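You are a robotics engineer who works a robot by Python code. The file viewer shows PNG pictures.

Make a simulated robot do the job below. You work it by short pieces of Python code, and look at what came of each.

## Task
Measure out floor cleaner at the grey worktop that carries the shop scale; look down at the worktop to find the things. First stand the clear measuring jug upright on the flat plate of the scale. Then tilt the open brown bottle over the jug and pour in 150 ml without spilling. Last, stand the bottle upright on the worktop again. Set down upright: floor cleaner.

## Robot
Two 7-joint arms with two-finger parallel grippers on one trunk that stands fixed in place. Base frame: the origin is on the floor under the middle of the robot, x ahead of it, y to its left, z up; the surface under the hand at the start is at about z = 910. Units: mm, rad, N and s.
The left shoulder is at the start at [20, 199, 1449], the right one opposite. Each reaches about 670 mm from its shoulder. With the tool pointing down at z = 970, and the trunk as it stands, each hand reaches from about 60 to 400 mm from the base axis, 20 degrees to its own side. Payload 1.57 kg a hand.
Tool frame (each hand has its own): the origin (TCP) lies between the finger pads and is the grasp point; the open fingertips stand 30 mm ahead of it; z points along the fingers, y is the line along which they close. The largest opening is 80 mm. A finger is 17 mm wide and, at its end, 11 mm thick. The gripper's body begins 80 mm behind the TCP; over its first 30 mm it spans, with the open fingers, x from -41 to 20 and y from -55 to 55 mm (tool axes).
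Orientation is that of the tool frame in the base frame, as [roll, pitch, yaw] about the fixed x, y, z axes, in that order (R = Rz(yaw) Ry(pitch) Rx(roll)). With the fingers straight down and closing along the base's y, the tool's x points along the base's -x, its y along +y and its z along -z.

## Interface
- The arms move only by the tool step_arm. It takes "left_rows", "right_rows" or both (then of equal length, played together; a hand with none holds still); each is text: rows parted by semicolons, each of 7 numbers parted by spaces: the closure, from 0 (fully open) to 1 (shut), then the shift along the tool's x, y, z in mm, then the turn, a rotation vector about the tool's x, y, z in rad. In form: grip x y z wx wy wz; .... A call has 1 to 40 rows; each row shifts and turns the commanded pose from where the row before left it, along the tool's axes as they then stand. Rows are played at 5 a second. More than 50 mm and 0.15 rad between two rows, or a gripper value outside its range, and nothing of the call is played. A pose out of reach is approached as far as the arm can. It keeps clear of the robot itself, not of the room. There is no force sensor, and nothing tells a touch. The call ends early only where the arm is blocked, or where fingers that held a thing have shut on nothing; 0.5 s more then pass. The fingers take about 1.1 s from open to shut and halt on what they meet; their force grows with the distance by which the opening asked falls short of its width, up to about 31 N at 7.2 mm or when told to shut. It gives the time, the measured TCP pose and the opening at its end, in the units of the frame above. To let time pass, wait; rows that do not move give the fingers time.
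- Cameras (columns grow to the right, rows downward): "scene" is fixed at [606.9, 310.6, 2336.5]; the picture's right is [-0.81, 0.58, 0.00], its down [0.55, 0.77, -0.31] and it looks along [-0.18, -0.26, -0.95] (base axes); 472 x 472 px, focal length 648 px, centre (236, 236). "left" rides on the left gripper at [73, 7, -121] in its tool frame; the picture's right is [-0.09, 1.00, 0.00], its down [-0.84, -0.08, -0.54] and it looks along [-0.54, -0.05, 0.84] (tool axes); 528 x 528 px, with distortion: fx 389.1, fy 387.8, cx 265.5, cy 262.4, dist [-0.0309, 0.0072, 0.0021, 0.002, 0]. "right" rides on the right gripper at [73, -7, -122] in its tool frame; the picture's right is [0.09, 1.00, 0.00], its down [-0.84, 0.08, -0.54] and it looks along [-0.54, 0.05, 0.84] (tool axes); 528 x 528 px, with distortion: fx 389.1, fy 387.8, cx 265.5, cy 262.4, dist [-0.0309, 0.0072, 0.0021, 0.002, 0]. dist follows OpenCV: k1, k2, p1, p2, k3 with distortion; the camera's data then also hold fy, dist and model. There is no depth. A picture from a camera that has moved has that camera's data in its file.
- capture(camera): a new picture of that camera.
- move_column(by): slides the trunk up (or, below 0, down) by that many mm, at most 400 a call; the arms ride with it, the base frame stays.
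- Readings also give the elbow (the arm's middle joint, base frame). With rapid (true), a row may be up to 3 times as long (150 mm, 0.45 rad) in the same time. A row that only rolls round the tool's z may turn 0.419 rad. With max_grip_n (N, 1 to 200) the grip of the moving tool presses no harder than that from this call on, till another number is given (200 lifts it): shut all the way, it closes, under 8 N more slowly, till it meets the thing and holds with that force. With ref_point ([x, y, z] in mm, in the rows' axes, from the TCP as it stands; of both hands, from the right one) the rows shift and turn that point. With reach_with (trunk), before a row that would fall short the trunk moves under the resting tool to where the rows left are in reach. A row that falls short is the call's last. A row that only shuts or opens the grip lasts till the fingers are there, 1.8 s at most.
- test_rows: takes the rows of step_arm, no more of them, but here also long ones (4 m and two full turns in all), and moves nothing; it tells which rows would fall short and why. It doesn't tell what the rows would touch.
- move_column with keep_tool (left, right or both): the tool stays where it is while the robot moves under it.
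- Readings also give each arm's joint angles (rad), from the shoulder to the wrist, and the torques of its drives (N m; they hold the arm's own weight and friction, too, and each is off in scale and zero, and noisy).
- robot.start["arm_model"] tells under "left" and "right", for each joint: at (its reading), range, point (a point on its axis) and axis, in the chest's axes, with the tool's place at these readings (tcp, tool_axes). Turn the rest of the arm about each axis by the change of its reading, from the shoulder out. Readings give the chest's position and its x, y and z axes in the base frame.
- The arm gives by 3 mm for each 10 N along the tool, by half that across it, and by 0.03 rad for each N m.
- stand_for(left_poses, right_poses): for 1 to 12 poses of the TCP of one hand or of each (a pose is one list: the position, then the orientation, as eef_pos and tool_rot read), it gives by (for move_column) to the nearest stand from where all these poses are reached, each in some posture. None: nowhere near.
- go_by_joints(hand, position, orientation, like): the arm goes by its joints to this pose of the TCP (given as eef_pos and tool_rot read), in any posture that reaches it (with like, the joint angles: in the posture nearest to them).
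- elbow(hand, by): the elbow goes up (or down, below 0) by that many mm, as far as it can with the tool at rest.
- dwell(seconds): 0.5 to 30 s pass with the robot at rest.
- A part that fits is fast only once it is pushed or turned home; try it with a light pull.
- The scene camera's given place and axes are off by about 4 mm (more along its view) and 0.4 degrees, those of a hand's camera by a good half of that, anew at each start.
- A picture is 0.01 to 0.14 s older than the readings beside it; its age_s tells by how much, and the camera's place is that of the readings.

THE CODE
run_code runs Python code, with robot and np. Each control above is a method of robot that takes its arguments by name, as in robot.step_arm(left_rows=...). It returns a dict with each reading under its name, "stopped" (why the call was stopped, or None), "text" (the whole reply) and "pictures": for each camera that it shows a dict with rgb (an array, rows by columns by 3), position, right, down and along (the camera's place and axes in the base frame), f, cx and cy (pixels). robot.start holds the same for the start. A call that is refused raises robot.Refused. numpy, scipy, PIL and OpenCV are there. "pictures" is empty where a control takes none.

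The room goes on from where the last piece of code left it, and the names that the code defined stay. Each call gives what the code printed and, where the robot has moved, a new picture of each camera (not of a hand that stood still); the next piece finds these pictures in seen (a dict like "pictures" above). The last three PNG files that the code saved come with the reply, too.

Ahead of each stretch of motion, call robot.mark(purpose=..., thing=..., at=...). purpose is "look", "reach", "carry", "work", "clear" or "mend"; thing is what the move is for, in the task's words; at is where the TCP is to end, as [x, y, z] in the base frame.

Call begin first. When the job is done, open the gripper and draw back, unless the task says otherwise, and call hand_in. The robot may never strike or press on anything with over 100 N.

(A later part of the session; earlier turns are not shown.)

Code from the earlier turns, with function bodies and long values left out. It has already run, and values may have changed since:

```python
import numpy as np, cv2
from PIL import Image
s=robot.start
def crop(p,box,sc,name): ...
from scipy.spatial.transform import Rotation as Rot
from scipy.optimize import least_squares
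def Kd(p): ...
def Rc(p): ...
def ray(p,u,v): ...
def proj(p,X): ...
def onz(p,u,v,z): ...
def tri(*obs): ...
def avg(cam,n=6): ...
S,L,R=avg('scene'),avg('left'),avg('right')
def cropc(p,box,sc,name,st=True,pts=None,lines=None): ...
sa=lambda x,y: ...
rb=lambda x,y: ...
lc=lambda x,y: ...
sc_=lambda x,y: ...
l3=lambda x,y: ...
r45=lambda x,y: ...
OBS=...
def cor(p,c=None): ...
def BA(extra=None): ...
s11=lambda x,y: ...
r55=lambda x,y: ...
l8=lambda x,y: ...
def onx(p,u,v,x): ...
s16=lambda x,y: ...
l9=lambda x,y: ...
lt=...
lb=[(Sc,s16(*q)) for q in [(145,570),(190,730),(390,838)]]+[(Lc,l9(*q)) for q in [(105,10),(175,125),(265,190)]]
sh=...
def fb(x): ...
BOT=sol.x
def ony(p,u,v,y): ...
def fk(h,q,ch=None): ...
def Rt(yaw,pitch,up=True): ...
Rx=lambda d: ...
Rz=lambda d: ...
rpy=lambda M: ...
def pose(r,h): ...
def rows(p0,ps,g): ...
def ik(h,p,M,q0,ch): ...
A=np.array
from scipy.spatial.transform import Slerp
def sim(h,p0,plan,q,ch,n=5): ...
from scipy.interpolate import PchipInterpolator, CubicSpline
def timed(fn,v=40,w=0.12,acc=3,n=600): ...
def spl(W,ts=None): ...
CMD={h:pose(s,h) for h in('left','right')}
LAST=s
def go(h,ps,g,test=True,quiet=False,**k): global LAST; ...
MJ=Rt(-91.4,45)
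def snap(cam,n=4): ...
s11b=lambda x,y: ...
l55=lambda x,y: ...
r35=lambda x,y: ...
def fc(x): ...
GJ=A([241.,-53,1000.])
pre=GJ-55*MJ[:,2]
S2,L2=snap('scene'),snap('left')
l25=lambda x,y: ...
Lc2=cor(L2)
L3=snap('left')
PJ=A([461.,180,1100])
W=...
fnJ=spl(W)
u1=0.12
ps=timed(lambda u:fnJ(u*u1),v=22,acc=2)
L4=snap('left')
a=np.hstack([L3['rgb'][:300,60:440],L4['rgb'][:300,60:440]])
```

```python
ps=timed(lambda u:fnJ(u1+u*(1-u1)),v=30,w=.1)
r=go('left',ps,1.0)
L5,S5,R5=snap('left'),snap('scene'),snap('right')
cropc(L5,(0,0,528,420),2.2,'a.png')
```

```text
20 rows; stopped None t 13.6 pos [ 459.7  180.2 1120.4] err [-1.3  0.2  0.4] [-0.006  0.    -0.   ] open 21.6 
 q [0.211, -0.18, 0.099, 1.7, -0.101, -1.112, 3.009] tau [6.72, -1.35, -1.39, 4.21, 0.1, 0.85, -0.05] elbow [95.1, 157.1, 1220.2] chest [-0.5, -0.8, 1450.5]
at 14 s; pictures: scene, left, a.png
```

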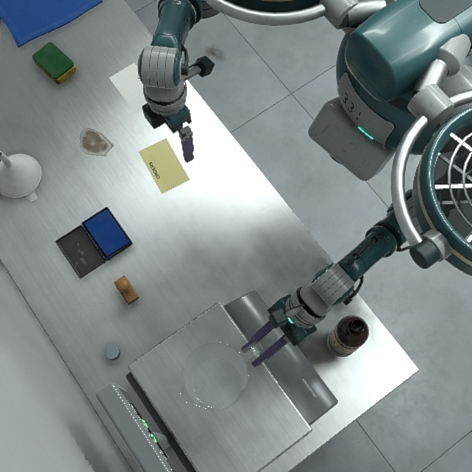

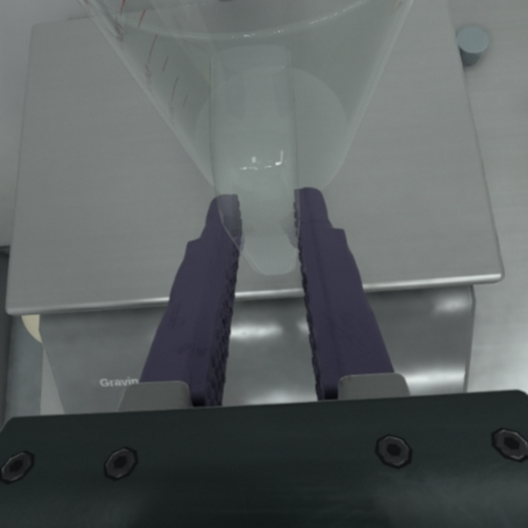

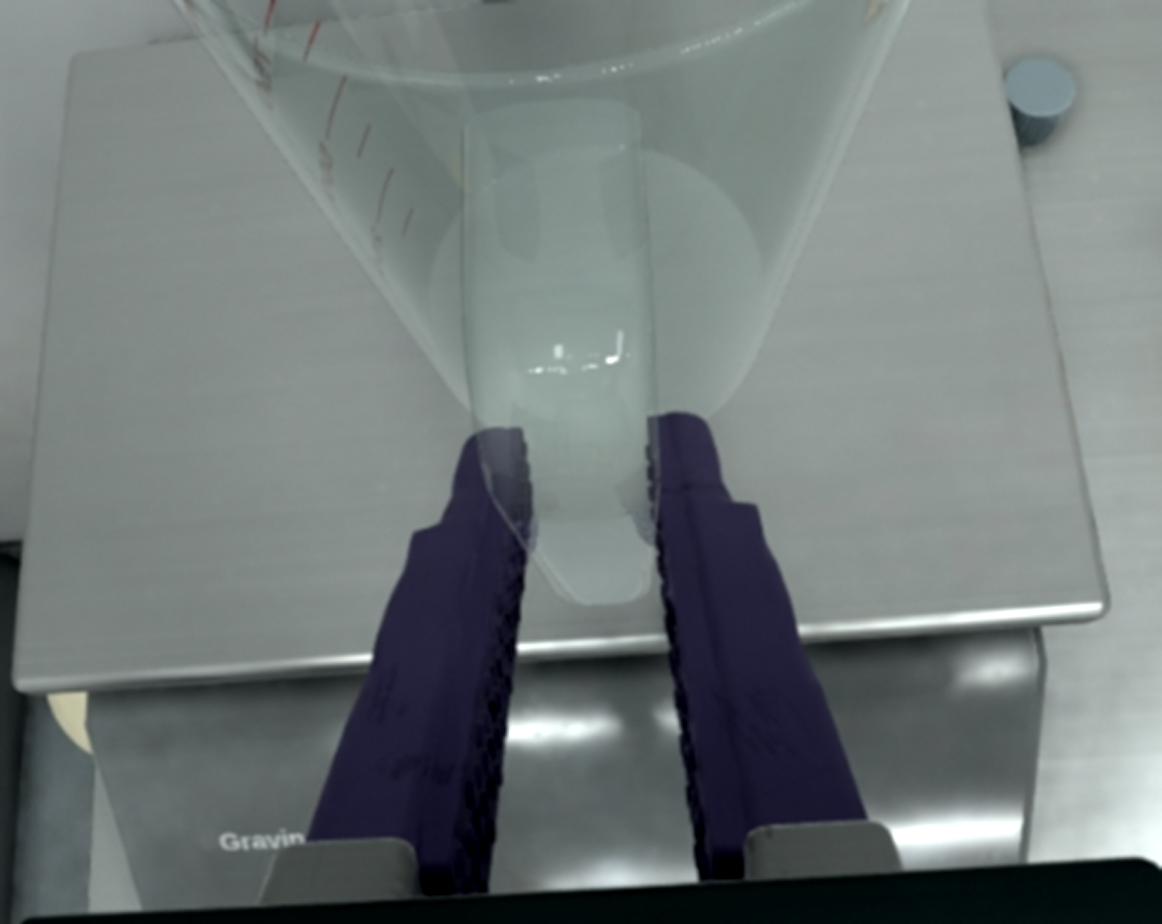

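```python
l22=lambda x,y:(x/2.2,y/2.2)
for p in (L5,L4,L3): p['sig']=1.0
OBS['p1'].append((L5,l22(1100,608))); OBS['p2'].append((L5,l22(19,684))); OBS['cap'].append((L5,l22(1040,87)))
OBS['o2'].append((L4,(60+(825-760)/2,117/2))); OBS['o3'].append((L4,(60+(994-760)/2,116/2))); OBS['o3'].append((L3,(60+140/2,26/2)))
XX=BA(); print({k:XX[k] for k in('p1','p2','p3','cap','btn')})
print(tri((L5,*l22(1100,608)),(L,*lc(958,62))),tri((L5,*l22(19,684)),(L,*l3(906,482))))
print(tri((L4,60+(825-760)/2,117/2),(R,*rb(483,438))),tri((L4,60+(994-760)/2,116/2),(R,*rb(520,167))))
```

```text
cost 18.482251351936476 49 table,plate [ 911.123 1012.385] [1.811 1.663]
{'scene': array([ 0.23 , -3.703, -0.284, -0.005, -0.001, -0.003]), 'left': array([-0.688,  0.938,  2.785, -0.   ,  0.003,  0.003]), 'right': array([-1.161,  0.494, -4.681, -0.   ,  0.001, -0.003])}
{'p1': array([ 457.996,   44.141, 1011.797]), 'p2': array([ 458.104,  357.75 , 1012.975]), 'p3': array([ 682.679,   43.754, 1012.385]), 'cap': array([699.863, -19.019, 929.125]), 'btn': array([406.481, 140.686, 973.373])}
(array([ 455.901,   46.078, 1017.925]), [2.3, 2.3]) (array([ 460.264,  365.385, 1004.459]), [0.5, 0.5])
(array([ 403.765, -267.872,  916.232]), [2.3, 2.3]) (array([ 329.31 , -259.301,  914.567]), [2.9, 2.9])
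at 14 s; pictures: none, as the robot has not moved
```

```python
ps=[(A([461,180,z]),Rt(0,45)) for z in (1114,1108,1104,1102,1101)]
r=go('left',ps,1.0)
L6=snap('left')
a=np.hstack([L5['rgb'][:300,60:440],L6['rgb'][:300,60:440]]); Image.fromarray(cv2.resize(a,None,fx=2,fy=2).astype(np.uint8)).save('a.png')
S6=snap('scene')
a=np.hstack([S5['rgb'][395:465,120:185],S6['rgb'][395:465,120:185]]); Image.fromarray(cv2.resize(a,None,fx=8,fy=8).astype(np.uint8)).save('b.png')
```

```text
5 rows; stopped None t 14.9 pos [ 461.2  179.6 1105.3] err [ 0.2 -0.4  4.3] [ 0.002 -0.014  0.001] open 21.6 
 q [0.202, -0.227, 0.157, 1.644, -0.115, -1.019, 2.943] tau [4.01, -1.33, -0.81, 2.29, 0.03, 0.03, -0.09] elbow [90.5, 146.9, 1225.6] chest [-0.2, -0.8, 1450.1]
at 15 s; pictures: scene, left, a.png, b.png
```

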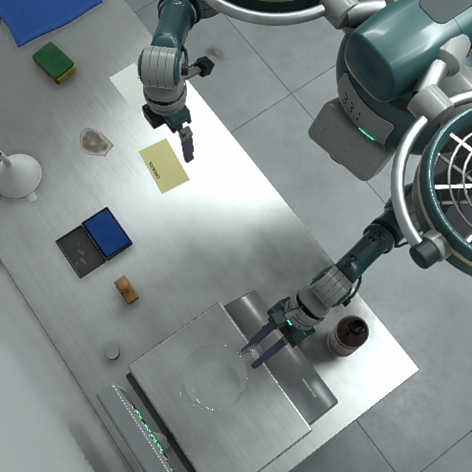

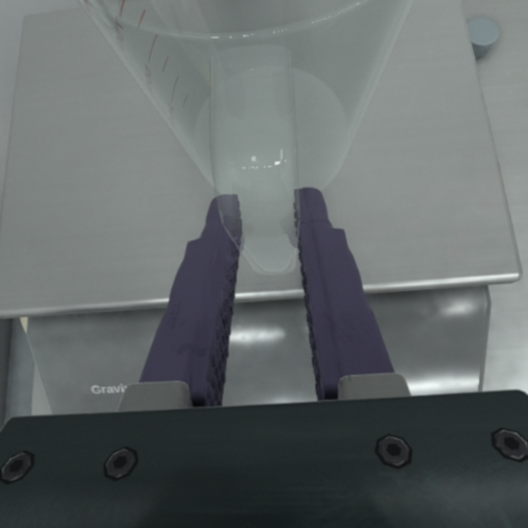

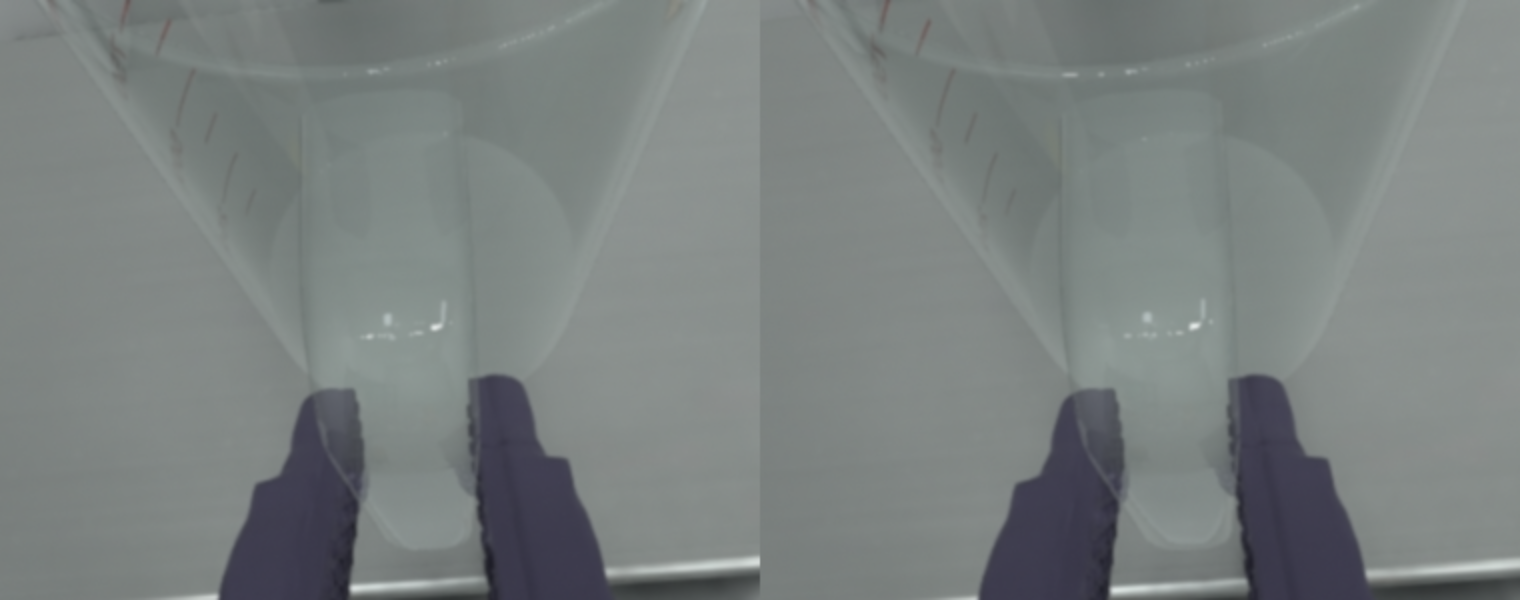

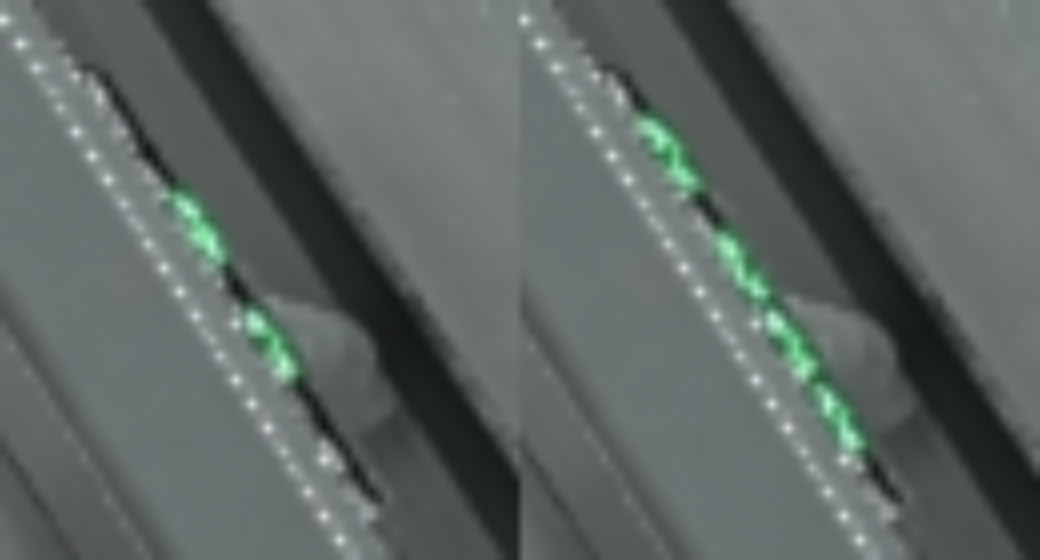

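```python
Sc,Lc=cor(S),cor(L)
lt=[(Sc if p['cam']=='scene' else Lc,uv) for p,uv in lt]; lb=[(Sc if p['cam']=='scene' else Lc,uv) for p,uv in lb]; sh=[(Sc if p['cam']=='scene' else Lc,uv) for p,uv in sh]
BOT=least_squares(fb,BOT).x; print(BOT)
GB=A([BOT[0],BOT[1],986.]); PB=20
W=[[461,180,1104,0,45],[420,182,1146,0,42],[320,238,1168,0,28],[240,GB[1],1120,0,21],[208,GB[1],1060,0,PB],[205,GB[1],1020,0,PB]]
ps=timed(spl(W),v=32)
print(len(ps),robot.test_rows(left_rows=rows(CMD['left'],ps+[(GB,Rt(0,PB)),(GB+[0,0,140],Rt(0,PB)),(A([555,320,1130]),Rt(0,PB)),(A([555,320,1160]),Rx(60)@Rt(0,PB)),(A([555,320,1200]),Rx(95)@Rt(0,PB))],0))['text'])
```

```text
[ 279.827  254.917   32.354 1056.746  911.663 1052.517 1109.772]
15 every row is in reach
at 15 s; pictures: scene
```

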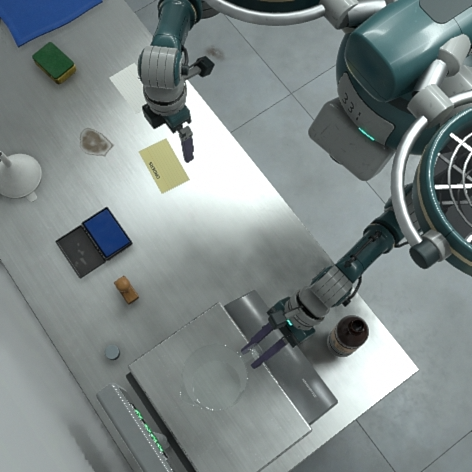

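```python
robot.mark(purpose='clear',thing='clear measuring jug',at=[461,180,1104])
r=go('left',[CMD['left']],0.45,test=False)
robot.mark(purpose='reach',thing='brown bottle',at=GB.round(1).tolist())
r=go('left',ps,np.clip(0.45-0.12*np.arange(1,len(ps)+1),0,1))
L7,S7=snap('left'),snap('scene')
cropc(L7,(60,0,480,420),2.4,'a.png')
cropc(S7,(165,325,285,425),8,'b.png')
```

```text
1 rows; stopped None t 15.7 pos [ 461.2  180.9 1100.2] err [ 0.2  0.9 -0.8] [-0.001 -0.006 -0.   ] open 43.4 
 q [0.202, -0.227, 0.159, 1.634, -0.113, -1.019, 2.944] tau [6.96, -0.42, -1.18, 3.37, 0.09, 0.48, -0.03] elbow [90.5, 146.9, 1225.6] chest [0.2, 1.2, 1448.1]
15 rows; stopped None t 19.0 pos [ 205.5  254.3 1021.3] err [ 0.5   -0.617  1.3  ] [ 0.001 -0.002  0.003] open 79.5 
 q [-0.77, 0.447, -0.262, 1.583, 0.848, 0.574, 2.686] tau [-2.29, 1.41, 1.32, 2.65, -0.14, 0.62, -0.12] elbow [-112.5, 296.5, 1273.8] chest [0.2, 1.2, 1448.3]
at 19 s; pictures: scene, left, a.png, b.png
```

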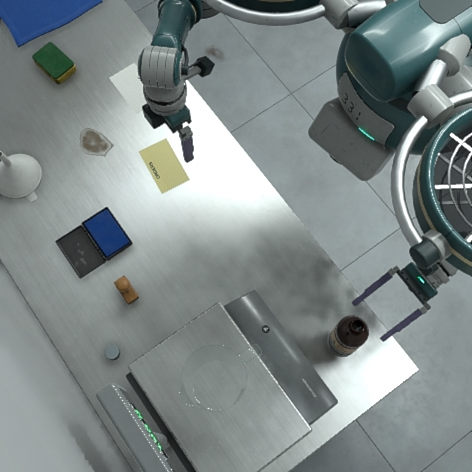

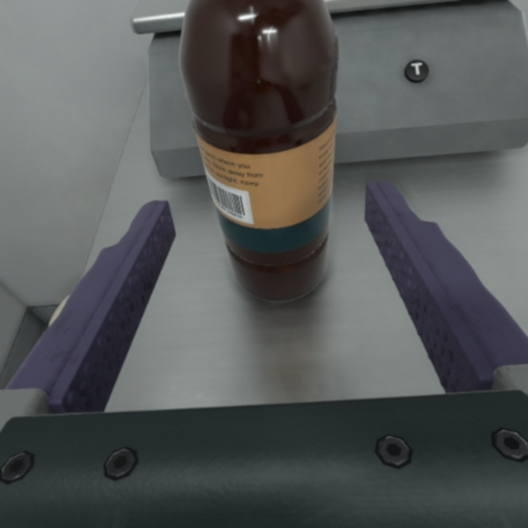

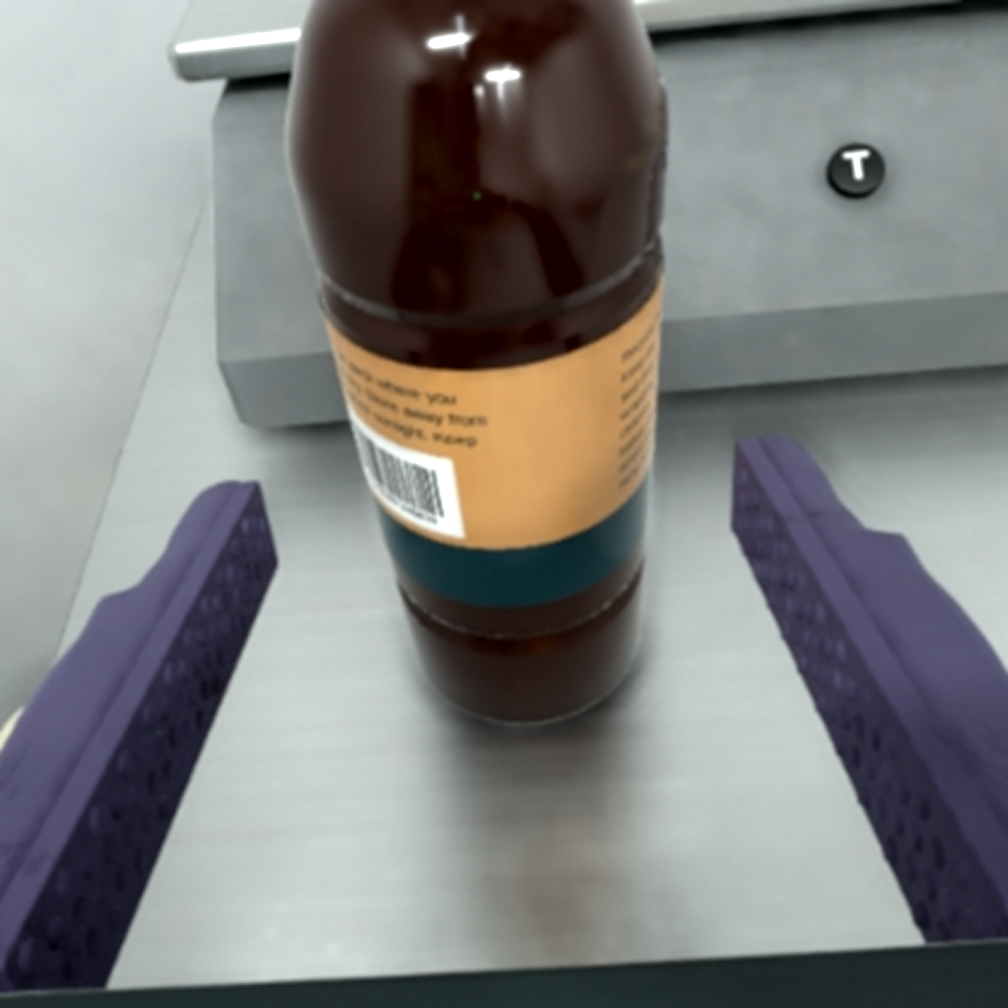

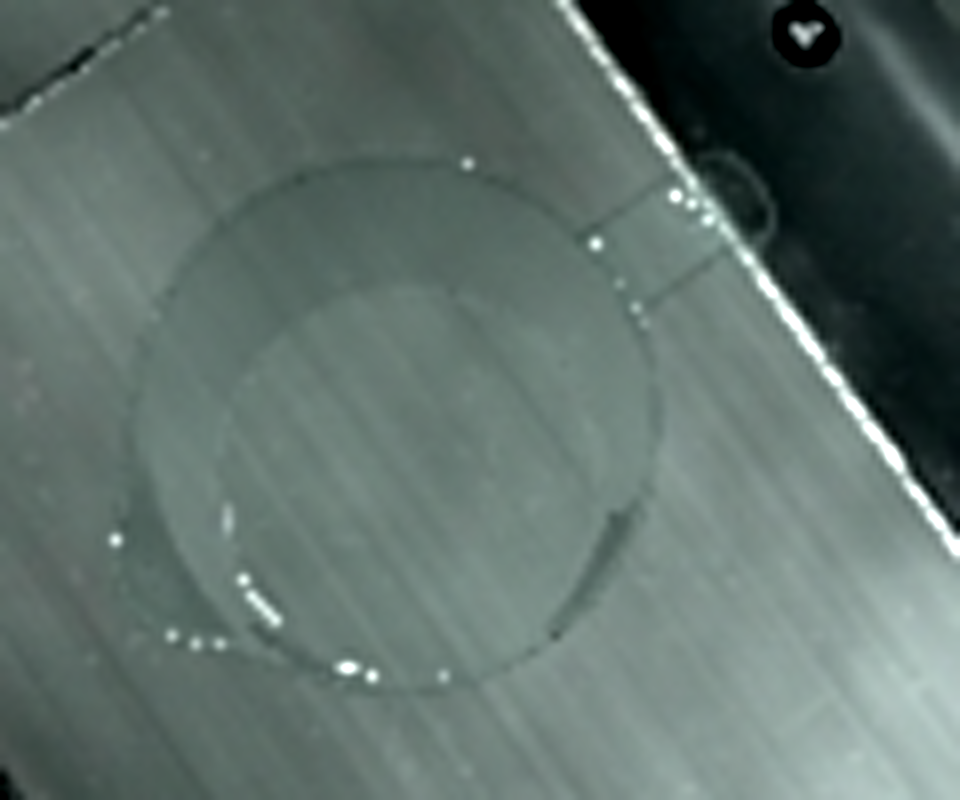

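```python
l24=lambda x,y:(60+x/2.4,y/2.4); Lc7=cor(L7); Sc7=cor(S7)
sil=[(325,322),(350,415),(378,505),(405,605),(664,275),(658,380),(652,470),(643,590)]
def dist_axis(p,uv,c):
    o,d=ray(p,*uv); n=np.array([-d[1],d[0]])/np.hypot(*d[:2]); return abs(n@(c-o[:2]))
def f(x):
    r=[dist_axis(Lc7,l24(*q),x[:2])-x[2] for q in sil]
    r+=[np.linalg.norm(onz(Lc7,*l24(*q),x[3])[:2]-x[:2])-x[2] for q in[(340,335),(400,361),(480,369),(570,351),(640,310)]]
    r+=[np.linalg.norm(onz(Lc7,*l24(*q),x[4])[:2]-x[:2])-x[2] for q in[(395,518),(440,542),(500,549),(570,537),(630,497)]]
    r+=[np.linalg.norm(onz(Lc7,*l24(*q),916)[:2]-x[:2])-x[2]+.5 for q in[(470,711),(530,725),(590,709)]]
    return r
so=least_squares(f,[280,255,32,1010,970]);print(so.x,so.fun); B7=so.x
print('btn',onz(Lc7,*l24(856,165),973.4),'TCP px',proj(Lc7,pose(LAST,'left')[0]+pose(LAST,'left')[1]@[8.5,-40,30]),proj(Lc7,pose(LAST,'left')[0]+pose(LAST,'left')[1]@[8.5,40,30]),l24(260,482),l24(735,441))
s8=lambda x,y:(165+x/8,325+y/8)
rimq=[(131,430),(170,280),(270,188),(400,156),(560,222),(661,410),(640,520),(556,636),(410,696)]
for z in (1151,1155):
    so=least_squares(lambda x:[np.linalg.norm(onz(Sc7,*s8(*q),z)[:2]-x[:2])-x[2] for q in rimq],[555,180,58]);print(z,so.x)
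p=snap('left',10); cropc(p,(160,0,360,310),3.5,'a.png',st=(5,80))
```

```text
[ 277.783  253.258   32.365 1030.849  985.689] [ 0.481  0.419 -0.482 -0.681  0.083  0.166  0.073 -0.327  0.701 -0.069 -0.054 -0.194 -0.016  0.1    0.178 -0.181  0.076 -0.161 -0.758  0.185  0.46 ]
btn [411.027 137.704 973.4  ] TCP px [[170.861 198.931]] [[364.758 182.034]] (168.33333333333334, 200.83333333333334) (366.25, 183.75)
1151 [560.35  179.515  59.523]
1155 [560.499 179.948  59.323]
at 19 s; pictures: a.png
```

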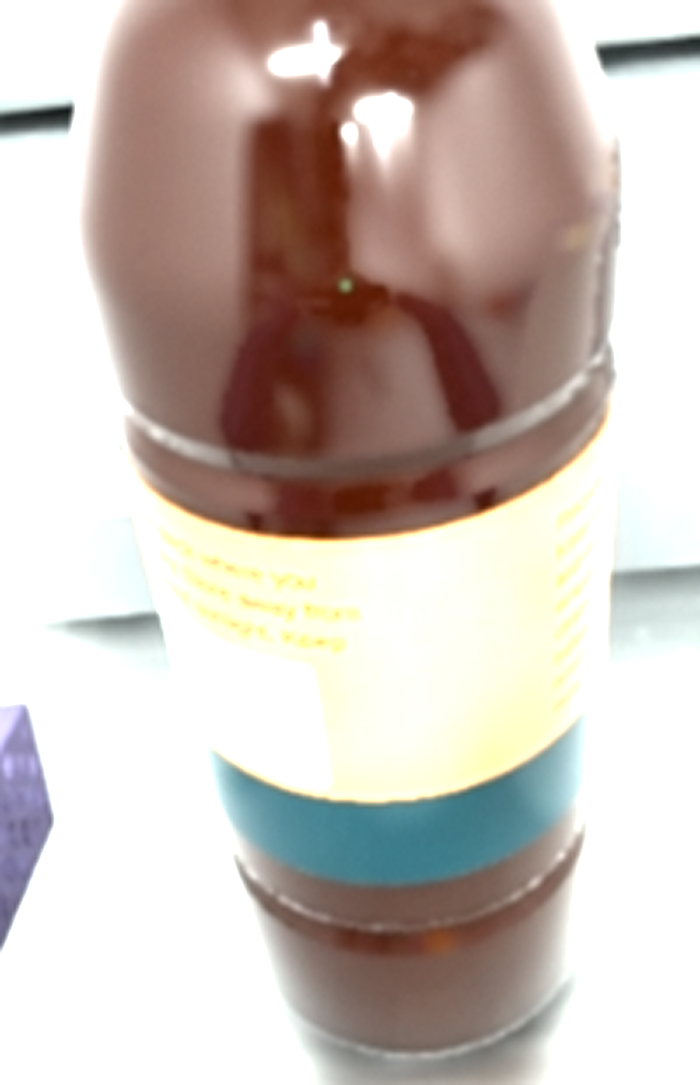

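```python
for q in [(312,0),(290,90),(287,150),(300,230),(318,285),(637,10),(660,80),(667,130),(664,230)]:
    o,d=ray(Lc7,*l24(*q)); t=(B7[:2]-o[:2])@d[:2]/(d[:2]@d[:2]); print(q,round(dist_axis(Lc7,l24(*q),B7[:2]),1),round(o[2]+t*d[2],1))
GB=A([279,253.7,988.])
ps=timed(spl([[*CMD['left'][0],0,PB],[*GB,0,PB]]),v=22,acc=2)
robot.mark(purpose='reach',thing='brown bottle',at=GB.tolist())
r=go('left',ps,0.0)
L8=snap('left')
```

```text
(312, 0) 22.6 1078.8
(290, 90) 28.9 1067.5
(287, 150) 31.7 1058.8
(300, 230) 33.0 1045.3
(318, 285) 32.4 1034.2
(637, 10) 26.1 1072.4
(660, 80) 30.0 1062.5
(667, 130) 31.5 1054.8
(664, 230) 32.0 1037.2
6 rows; stopped None t 20.7 pos [279.2 253.8 988.2] err [0.2 0.1 0.2] [-0.     0.001  0.001] open 79.5 
 q [-0.438, 0.4, -0.335, 1.311, 0.85, 0.501, 2.728] tau [0.39, 2.73, 0.9, 2.29, -0.29, 0.76, 0.0] elbow [-52.4, 283.4, 1234.6] chest [0.2, 1.2, 1448.3]
at 21 s; pictures: scene, left
```

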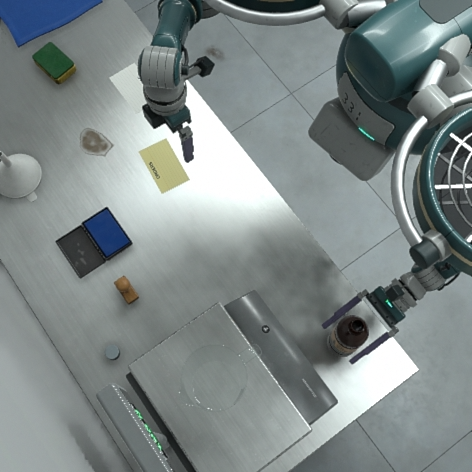

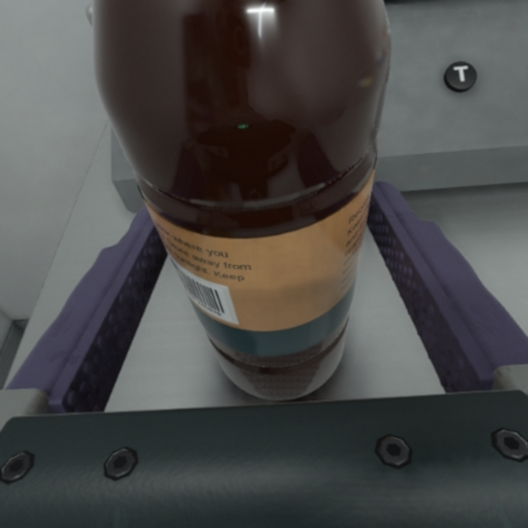

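```python
r=go('left',[CMD['left']],1.0,test=False,max_grip_n=25); GRIP=r
L9=snap('left')
pr,Mr=pose(s,'right'); camt=Mr.T@(R['position']-pr); camR=Rc(R)@Mr
def fake(C,yaw,pitch):
    M=Rt(yaw,pitch,False); p=A(C)-M@camt; q=dict(R); q['position']=A(C,float); q['right'],q['down'],q['along']=camR@M.T; return q,p,M
circ=lambda c,z,rr:[[c[0]+rr*np.cos(t),c[1]+rr*np.sin(t),z] for t in np.linspace(0,2*np.pi,40)]
JC=A([559.,180]); ZP=1015; ZR=1156
def overlay(q):
    return [proj(q,circ(JC,ZR,58)),proj(q,circ(JC,ZP,49)),proj(q,[[694,135,1255],[694,270,1255],[694,270,1305],[694,135,1305],[694,135,1255]]),proj(q,[[559,198,1195],[559,250,1170],[559,390,1145],[559,400,1210],[559,260,1235],[559,202,1220],[559,198,1195]])]
for (C,yw,pt),nm in zip([((320,-35,1235),38,37),((330,-10,1240),35,38),((300,0,1230),32,36)],'abc'):
    q,p,M=fake(C,yw,pt); print(p,p+30*M[:,2],p-210*M[:,2]); cropc(R,(0,0,528,528),1.4,nm+'.png',st=False,lines=overlay(q))
    print(robot.test_rows(right_rows=rows(CMD['right'],[(p,M)],0))['text'])
```

```text
1 rows; stopped None t 21.6 pos [279.4 253.9 988.2] err [0.4 0.2 0.2] [-0.001  0.001  0.002] open 63.7 
 q [-0.436, 0.4, -0.335, 1.309, 0.85, 0.501, 2.728] tau [0.52, 2.62, 1.07, 2.11, -0.18, 0.73, -0.03] elbow [-52.4, 283.4, 1234.6] chest [0.2, 1.2, 1448.3]
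[ 425.704   56.704 1220.724] [ 444.584   71.454 1202.669] [ 293.544  -46.551 1347.105]
every row is in reach
[ 440.137   75.891 1223.287] [ 459.502   89.45  1204.817] [ 304.582  -19.026 1352.576]
every row is in reach
[ 414.903   80.273 1218.165] [ 435.486   93.134 1200.531] [ 270.826   -9.757 1341.6  ]
every row is in reach
at 22 s; pictures: scene, left, a.png, b.png, c.png
```

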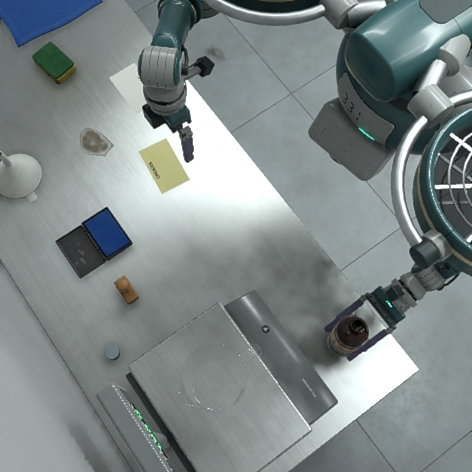

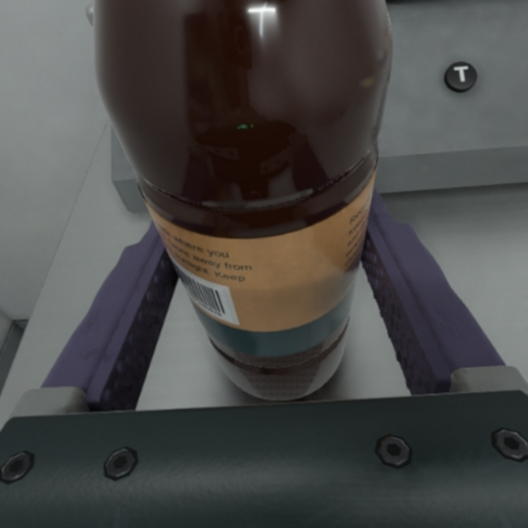

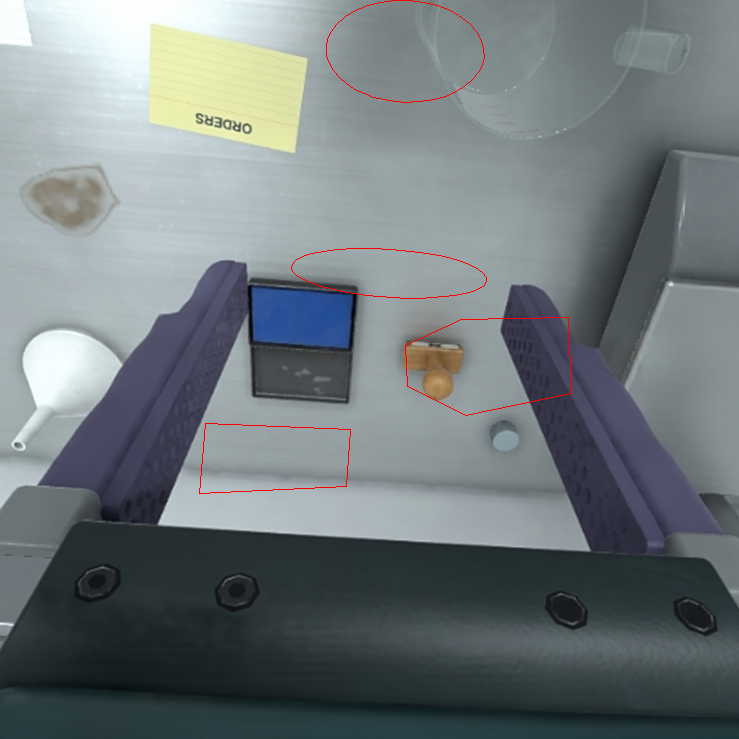

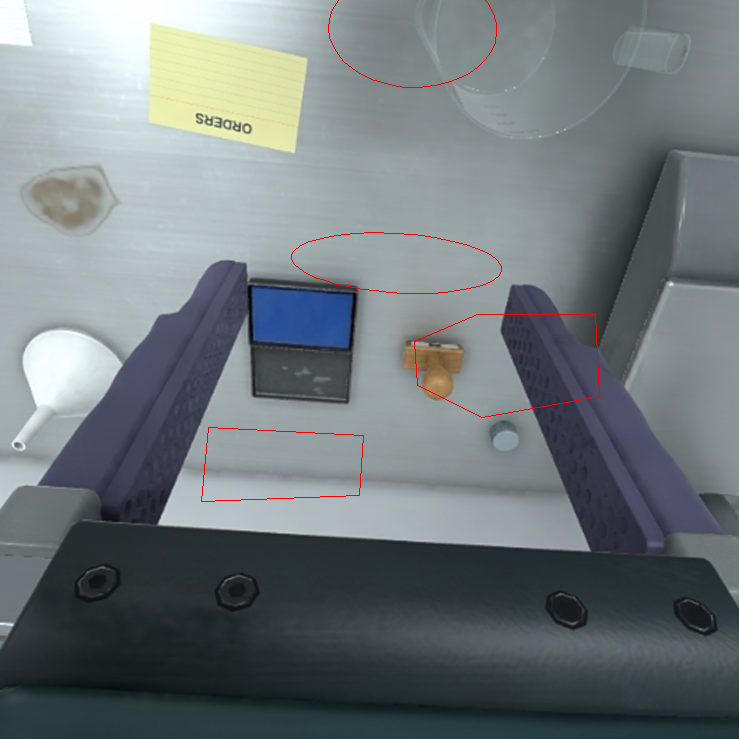

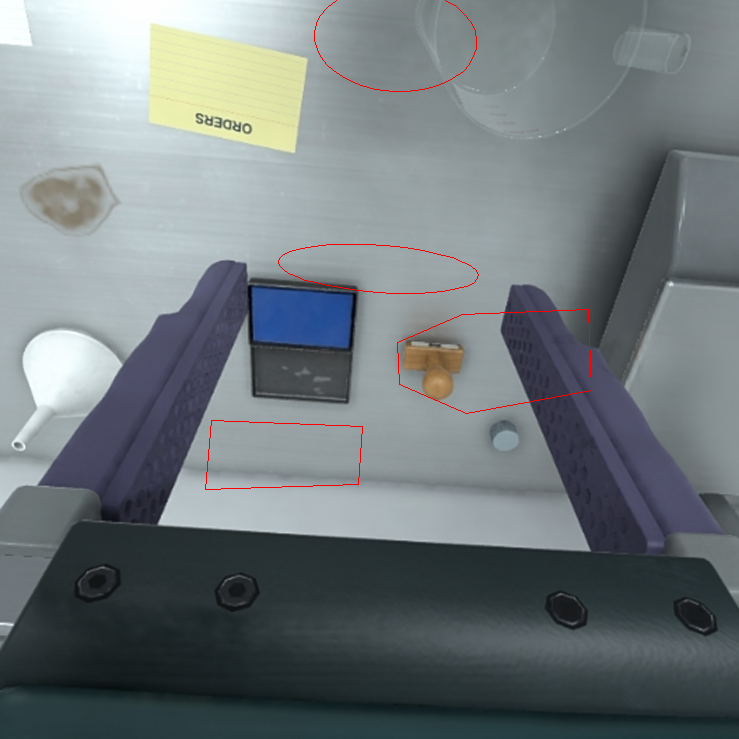

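```python
q,pV,MV=fake((320,-35,1235),36,36.5)
p0,M0=CMD['right']; sl=Slerp([0,1],Rot.from_matrix([M0,MV]))
ps=timed(lambda u:(p0+(pV-p0)*u,sl(u).as_matrix()))
robot.mark(purpose='look',thing='display of the shop scale',at=pV.round(1).tolist())
r=go('right',ps,0.0)
R10=snap('right',8)
def flip(p,box,sc,name,st=False,lines=None):
    cropc(p,box,sc,name,st=st,lines=lines); Image.open(name).rotate(180).save(name)
flip(R10,(60,0,528,400),2.5,'a.png')
```

```text
13 rows; stopped None t 24.5 pos [ 428.6   52.2 1221.7] err [-0.336 -0.829 -0.244] [-0.003 -0.     0.003] open 80.2 
 q [1.107, 0.363, -1.449, 1.794, -2.735, 0.99, -2.166] tau [9.17, -0.47, 6.21, 2.08, -0.68, -0.48, -0.05] elbow [229.2, -258.4, 1348.3] chest [0.2, 1.2, 1448.6]
at 25 s; pictures: scene, right, a.png
```

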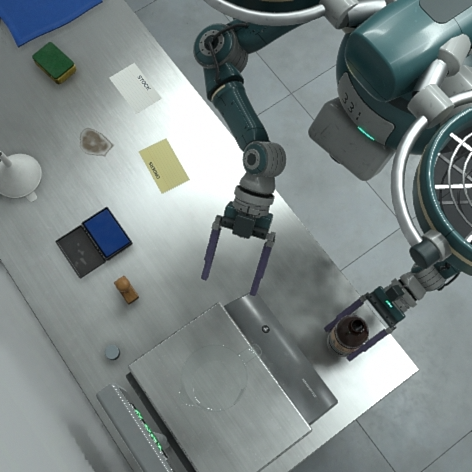

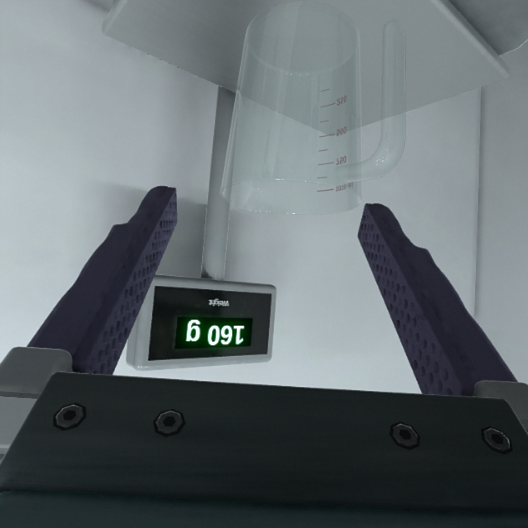

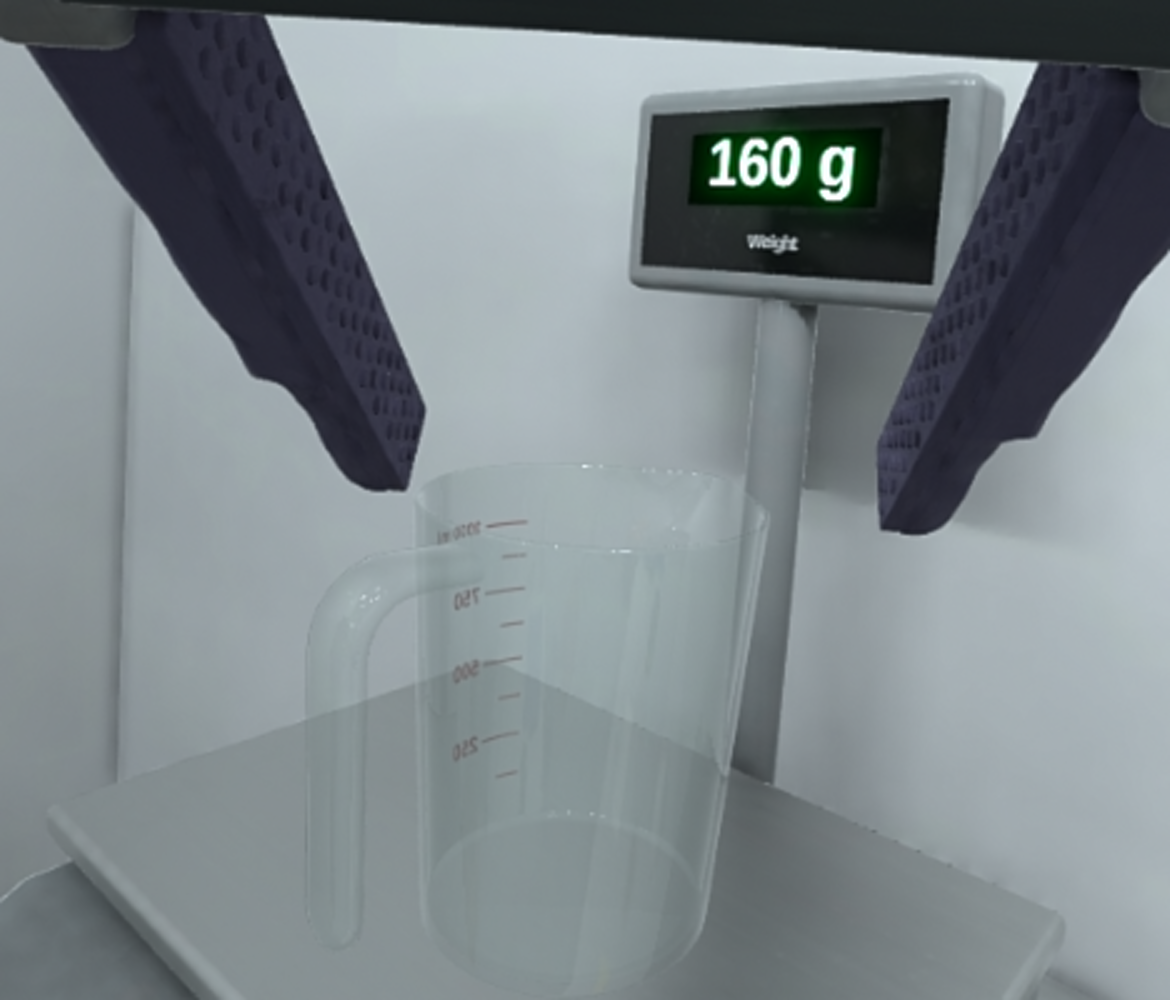

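```python
f25=lambda x,y:(528-x/2.5,400-y/2.5); Rc10=cor(R10)
rimR=[(416,500),(470,470),(586,464),(480,537),(620,550),(700,543)]
so=least_squares(lambda x:[np.linalg.norm(onz(Sc7,*s8(*q),x[3])[:2]-x[:2])-x[2] for q in rimq]+[(np.linalg.norm(onz(Rc10,*f25(*q),x[3])[:2]-x[:2])-x[2])/2 for q in rimR],[555,180,58,1155]);print(so.x,so.fun)
print('plate corners',tri((Rc10,*f25(52,812)),(cor(S),*sc_(774,558))),tri((Rc10,*f25(1063,918)),(cor(S),*sc_(135,338))))
hz=A([0,4,140,146,154,162,167,173,179,198.]); hr=A([29,32.3,32.3,31.5,29.5,26,22.6,17.5,13,12.8])
g=np.arange(-32,32.1,1.0); zz=np.arange(1.5,198,1.0); GX,GY,GZ=np.meshgrid(g,g,zz,indexing='ij'); rng=np.random.default_rng(0)
GX=GX+rng.uniform(-.5,.5,GX.shape)
rin=np.interp(GZ,hz,hr-np.where(hz>175,2.2,0.7)); m=GX**2+GY**2<rin**2; VU,VZ=GX[m],GZ[m]
def cap(th):
    t=np.radians(th); return np.sum((VZ-198)*np.cos(t)-(VU-10.6)*np.sin(t)<0)/1000
TH=np.arange(0,101,1.); CAP=A([cap(t) for t in TH]); print({int(t):round(c) for t,c in zip(TH,CAP) if t%5==0 or t>70 and t%2==0})
HG=77.; LIP=A([0,-12.,198-HG])   # lip from the TCP, bottle upright
eF=PchipInterpolator([0,20,35,50,65,80,100],[105,66,42,30,23,20,20]); hF=PchipInterpolator([0,20,35,50,65,80,100],[90,86,76,60,43,28,20])
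JC=A([559.5,180.]); OFF=np.zeros(3)
def pourpose(th):
    lip=A([JC[0],JC[1]+eF(th),ZR+hF(th)])+OFF; return lip-Rx(th)@LIP,Rx(th)@Rt(0,PB)
zs=np.linspace(0,198,100)
for th in (0,10,20,28,35,42,50,58,65,72,80,90,100):
    p,M=pourpose(th); side=p+np.c_[0*zs,-np.interp(zs,hz,hr),zs-HG]@Rx(th).T
    print(th,p.round(),'rim gap',np.min(np.hypot(side[:,1]-JC[1]-59,side[:,2]-ZR)).round(1),'lowest',side[:,2].min().round(),'cam',(p+M@[73,7,-121]).round(),'wrist',(p-210*M[:,2]).round(),np.linalg.norm(p-210*M[:,2]-[20,199,1449]).round())
from PIL import ImageFont, ImageDraw
for n in ('LiberationSans-Bold.ttf','Arimo-Bold.ttf','DejaVuSans-Bold.ttf','FreeSansBold.ttf'):
    try: ImageFont.truetype(n,40); print('font',n)
    except Exception as e: print('no',n)
import PIL; print(PIL.__version__)
```

```text
[ 560.551  180.341   59.262 1158.361] [-0.641  0.413  0.188  0.147 -1.263  0.608 -0.251 -0.332  0.066 -0.246 -0.352  1.19   1.811  0.497 -0.771]
plate corners (array([ 457.495,  357.182, 1010.409]), [0.4, 0.4]) (array([ 683.221,   43.735, 1010.262]), [1.3, 1.3])
{0: 521, 5: 520, 10: 520, 15: 520, 20: 519, 25: 519, 30: 519, 35: 518, 40: 518, 45: 517, 50: 514, 55: 508, 60: 498, 65: 484, 70: 462, 72: 449, 74: 433, 75: 424, 76: 413, 78: 385, 80: 350, 82: 311, 84: 270, 85: 249, 86: 228, 88: 186, 90: 146, 92: 108, 94: 74, 95: 59, 96: 45, 98: 27, 100: 17}
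0 [ 560.  297. 1125.] rim gap 25.7 lowest 1048.0 cam [ 471.  290. 1235.] wrist [ 362.  297. 1197.] 436.0
10 [ 560.  297. 1128.] rim gap 20.3 lowest 1047.0 cam [ 471.  271. 1235.] wrist [ 362.  285. 1198.] 433.0
20 [ 560.  299. 1132.] rim gap 15.7 lowest 1050.0 cam [ 471.  254. 1233.] wrist [ 362.  274. 1200.] 430.0
28 [ 560.  299. 1136.] rim gap 11.7 lowest 1055.0 cam [ 471.  241. 1230.] wrist [ 362.  266. 1200.] 428.0
35 [ 560.  301. 1140.] rim gap 9.4 lowest 1060.0 cam [ 471.  232. 1226.] wrist [ 362.  260. 1199.] 428.0
42 [ 560.  305. 1143.] rim gap 8.5 lowest 1067.0 cam [ 471.  227. 1220.] wrist [ 362.  257. 1197.] 429.0
50 [ 560.  310. 1147.] rim gap 7.1 lowest 1076.0 cam [ 471.  222. 1213.] wrist [ 362.  255. 1194.] 431.0
58 [ 560.  315. 1153.] rim gap 5.5 lowest 1087.0 cam [ 471.  218. 1205.] wrist [ 362.  254. 1191.] 432.0
65 [ 560.  318. 1159.] rim gap 4.4 lowest 1099.0 cam [ 471.  215. 1199.] wrist [ 362.  253. 1189.] 433.0
72 [ 560.  320. 1165.] rim gap 3.4 lowest 1112.0 cam [ 471.  213. 1193.] wrist [ 362.  252. 1187.] 434.0
80 [ 560.  321. 1175.] rim gap 3.4 lowest 1130.0 cam [ 471.  212. 1187.] wrist [ 362.  251. 1187.] 434.0
90 [ 560.  321. 1191.] rim gap 6.8 lowest 1158.0 cam [ 471.  211. 1184.] wrist [ 362.  249. 1191.] 432.0
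100 [ 560.  317. 1209.] rim gap 11.9 lowest 1166.0 cam [ 471.  210. 1183.] wrist [ 362.  246. 1196.] 428.0
no LiberationSans-Bold.ttf
no Arimo-Bold.ttf
no DejaVuSans-Bold.ttf
no FreeSansBold.ttf
12.3.0
at 25 s; pictures: none, as the robot has not moved
```

```python
JC=A([560.,180.]); ZR=1157
eF=PchipInterpolator([0,20,35,50,65,80,100],[122,80,52,33,23,20,20]); hF=PchipInterpolator([0,20,35,50,65,80,100],[98,93,84,71,56,41,28])
p30,M30=pourpose(30); print(p30)
W=[[*GB,0,PB,0],[283,255,1030,0,PB,0],[315,264,1095,0,PB,0],[410,292,1135,0,PB,0],[505,312,1140,0,PB,8],[*p30,0,PB,30]]
ps=timed(spl(W),v=26,w=.07,acc=4)
print(robot.test_rows(left_rows=rows(CMD['left'],ps+[pourpose(t) for t in range(40,101,10)],1))['text'])
robot.mark(purpose='carry',thing='brown bottle',at=p30.round(1).tolist())
r=go('left',ps,1.0)
R11,S11,L11=snap('right'),snap('scene'),snap('left')
flip(R11,(60,0,528,400),2.5,'a.png')
cropc(S11,(175,335,315,465),7,'b.png')
```

```text
[ 560.     311.315 1145.72 ]
every row is in reach
22 rows; stopped None t 29.2 pos [ 558.4  312.4 1148.2] err [-1.6    1.085  2.48 ] [-0.007  0.    -0.   ] open 63.9 
 q [0.464, 0.072, 0.257, 1.052, 0.248, -0.26, 2.281] tau [10.68, 1.7, 0.06, 4.99, 0.06, 1.33, -0.1] elbow [147.9, 222.7, 1249.8] chest [-0.0, -0.1, 1450.0]
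at 29 s; pictures: scene, left, a.png, b.png
```

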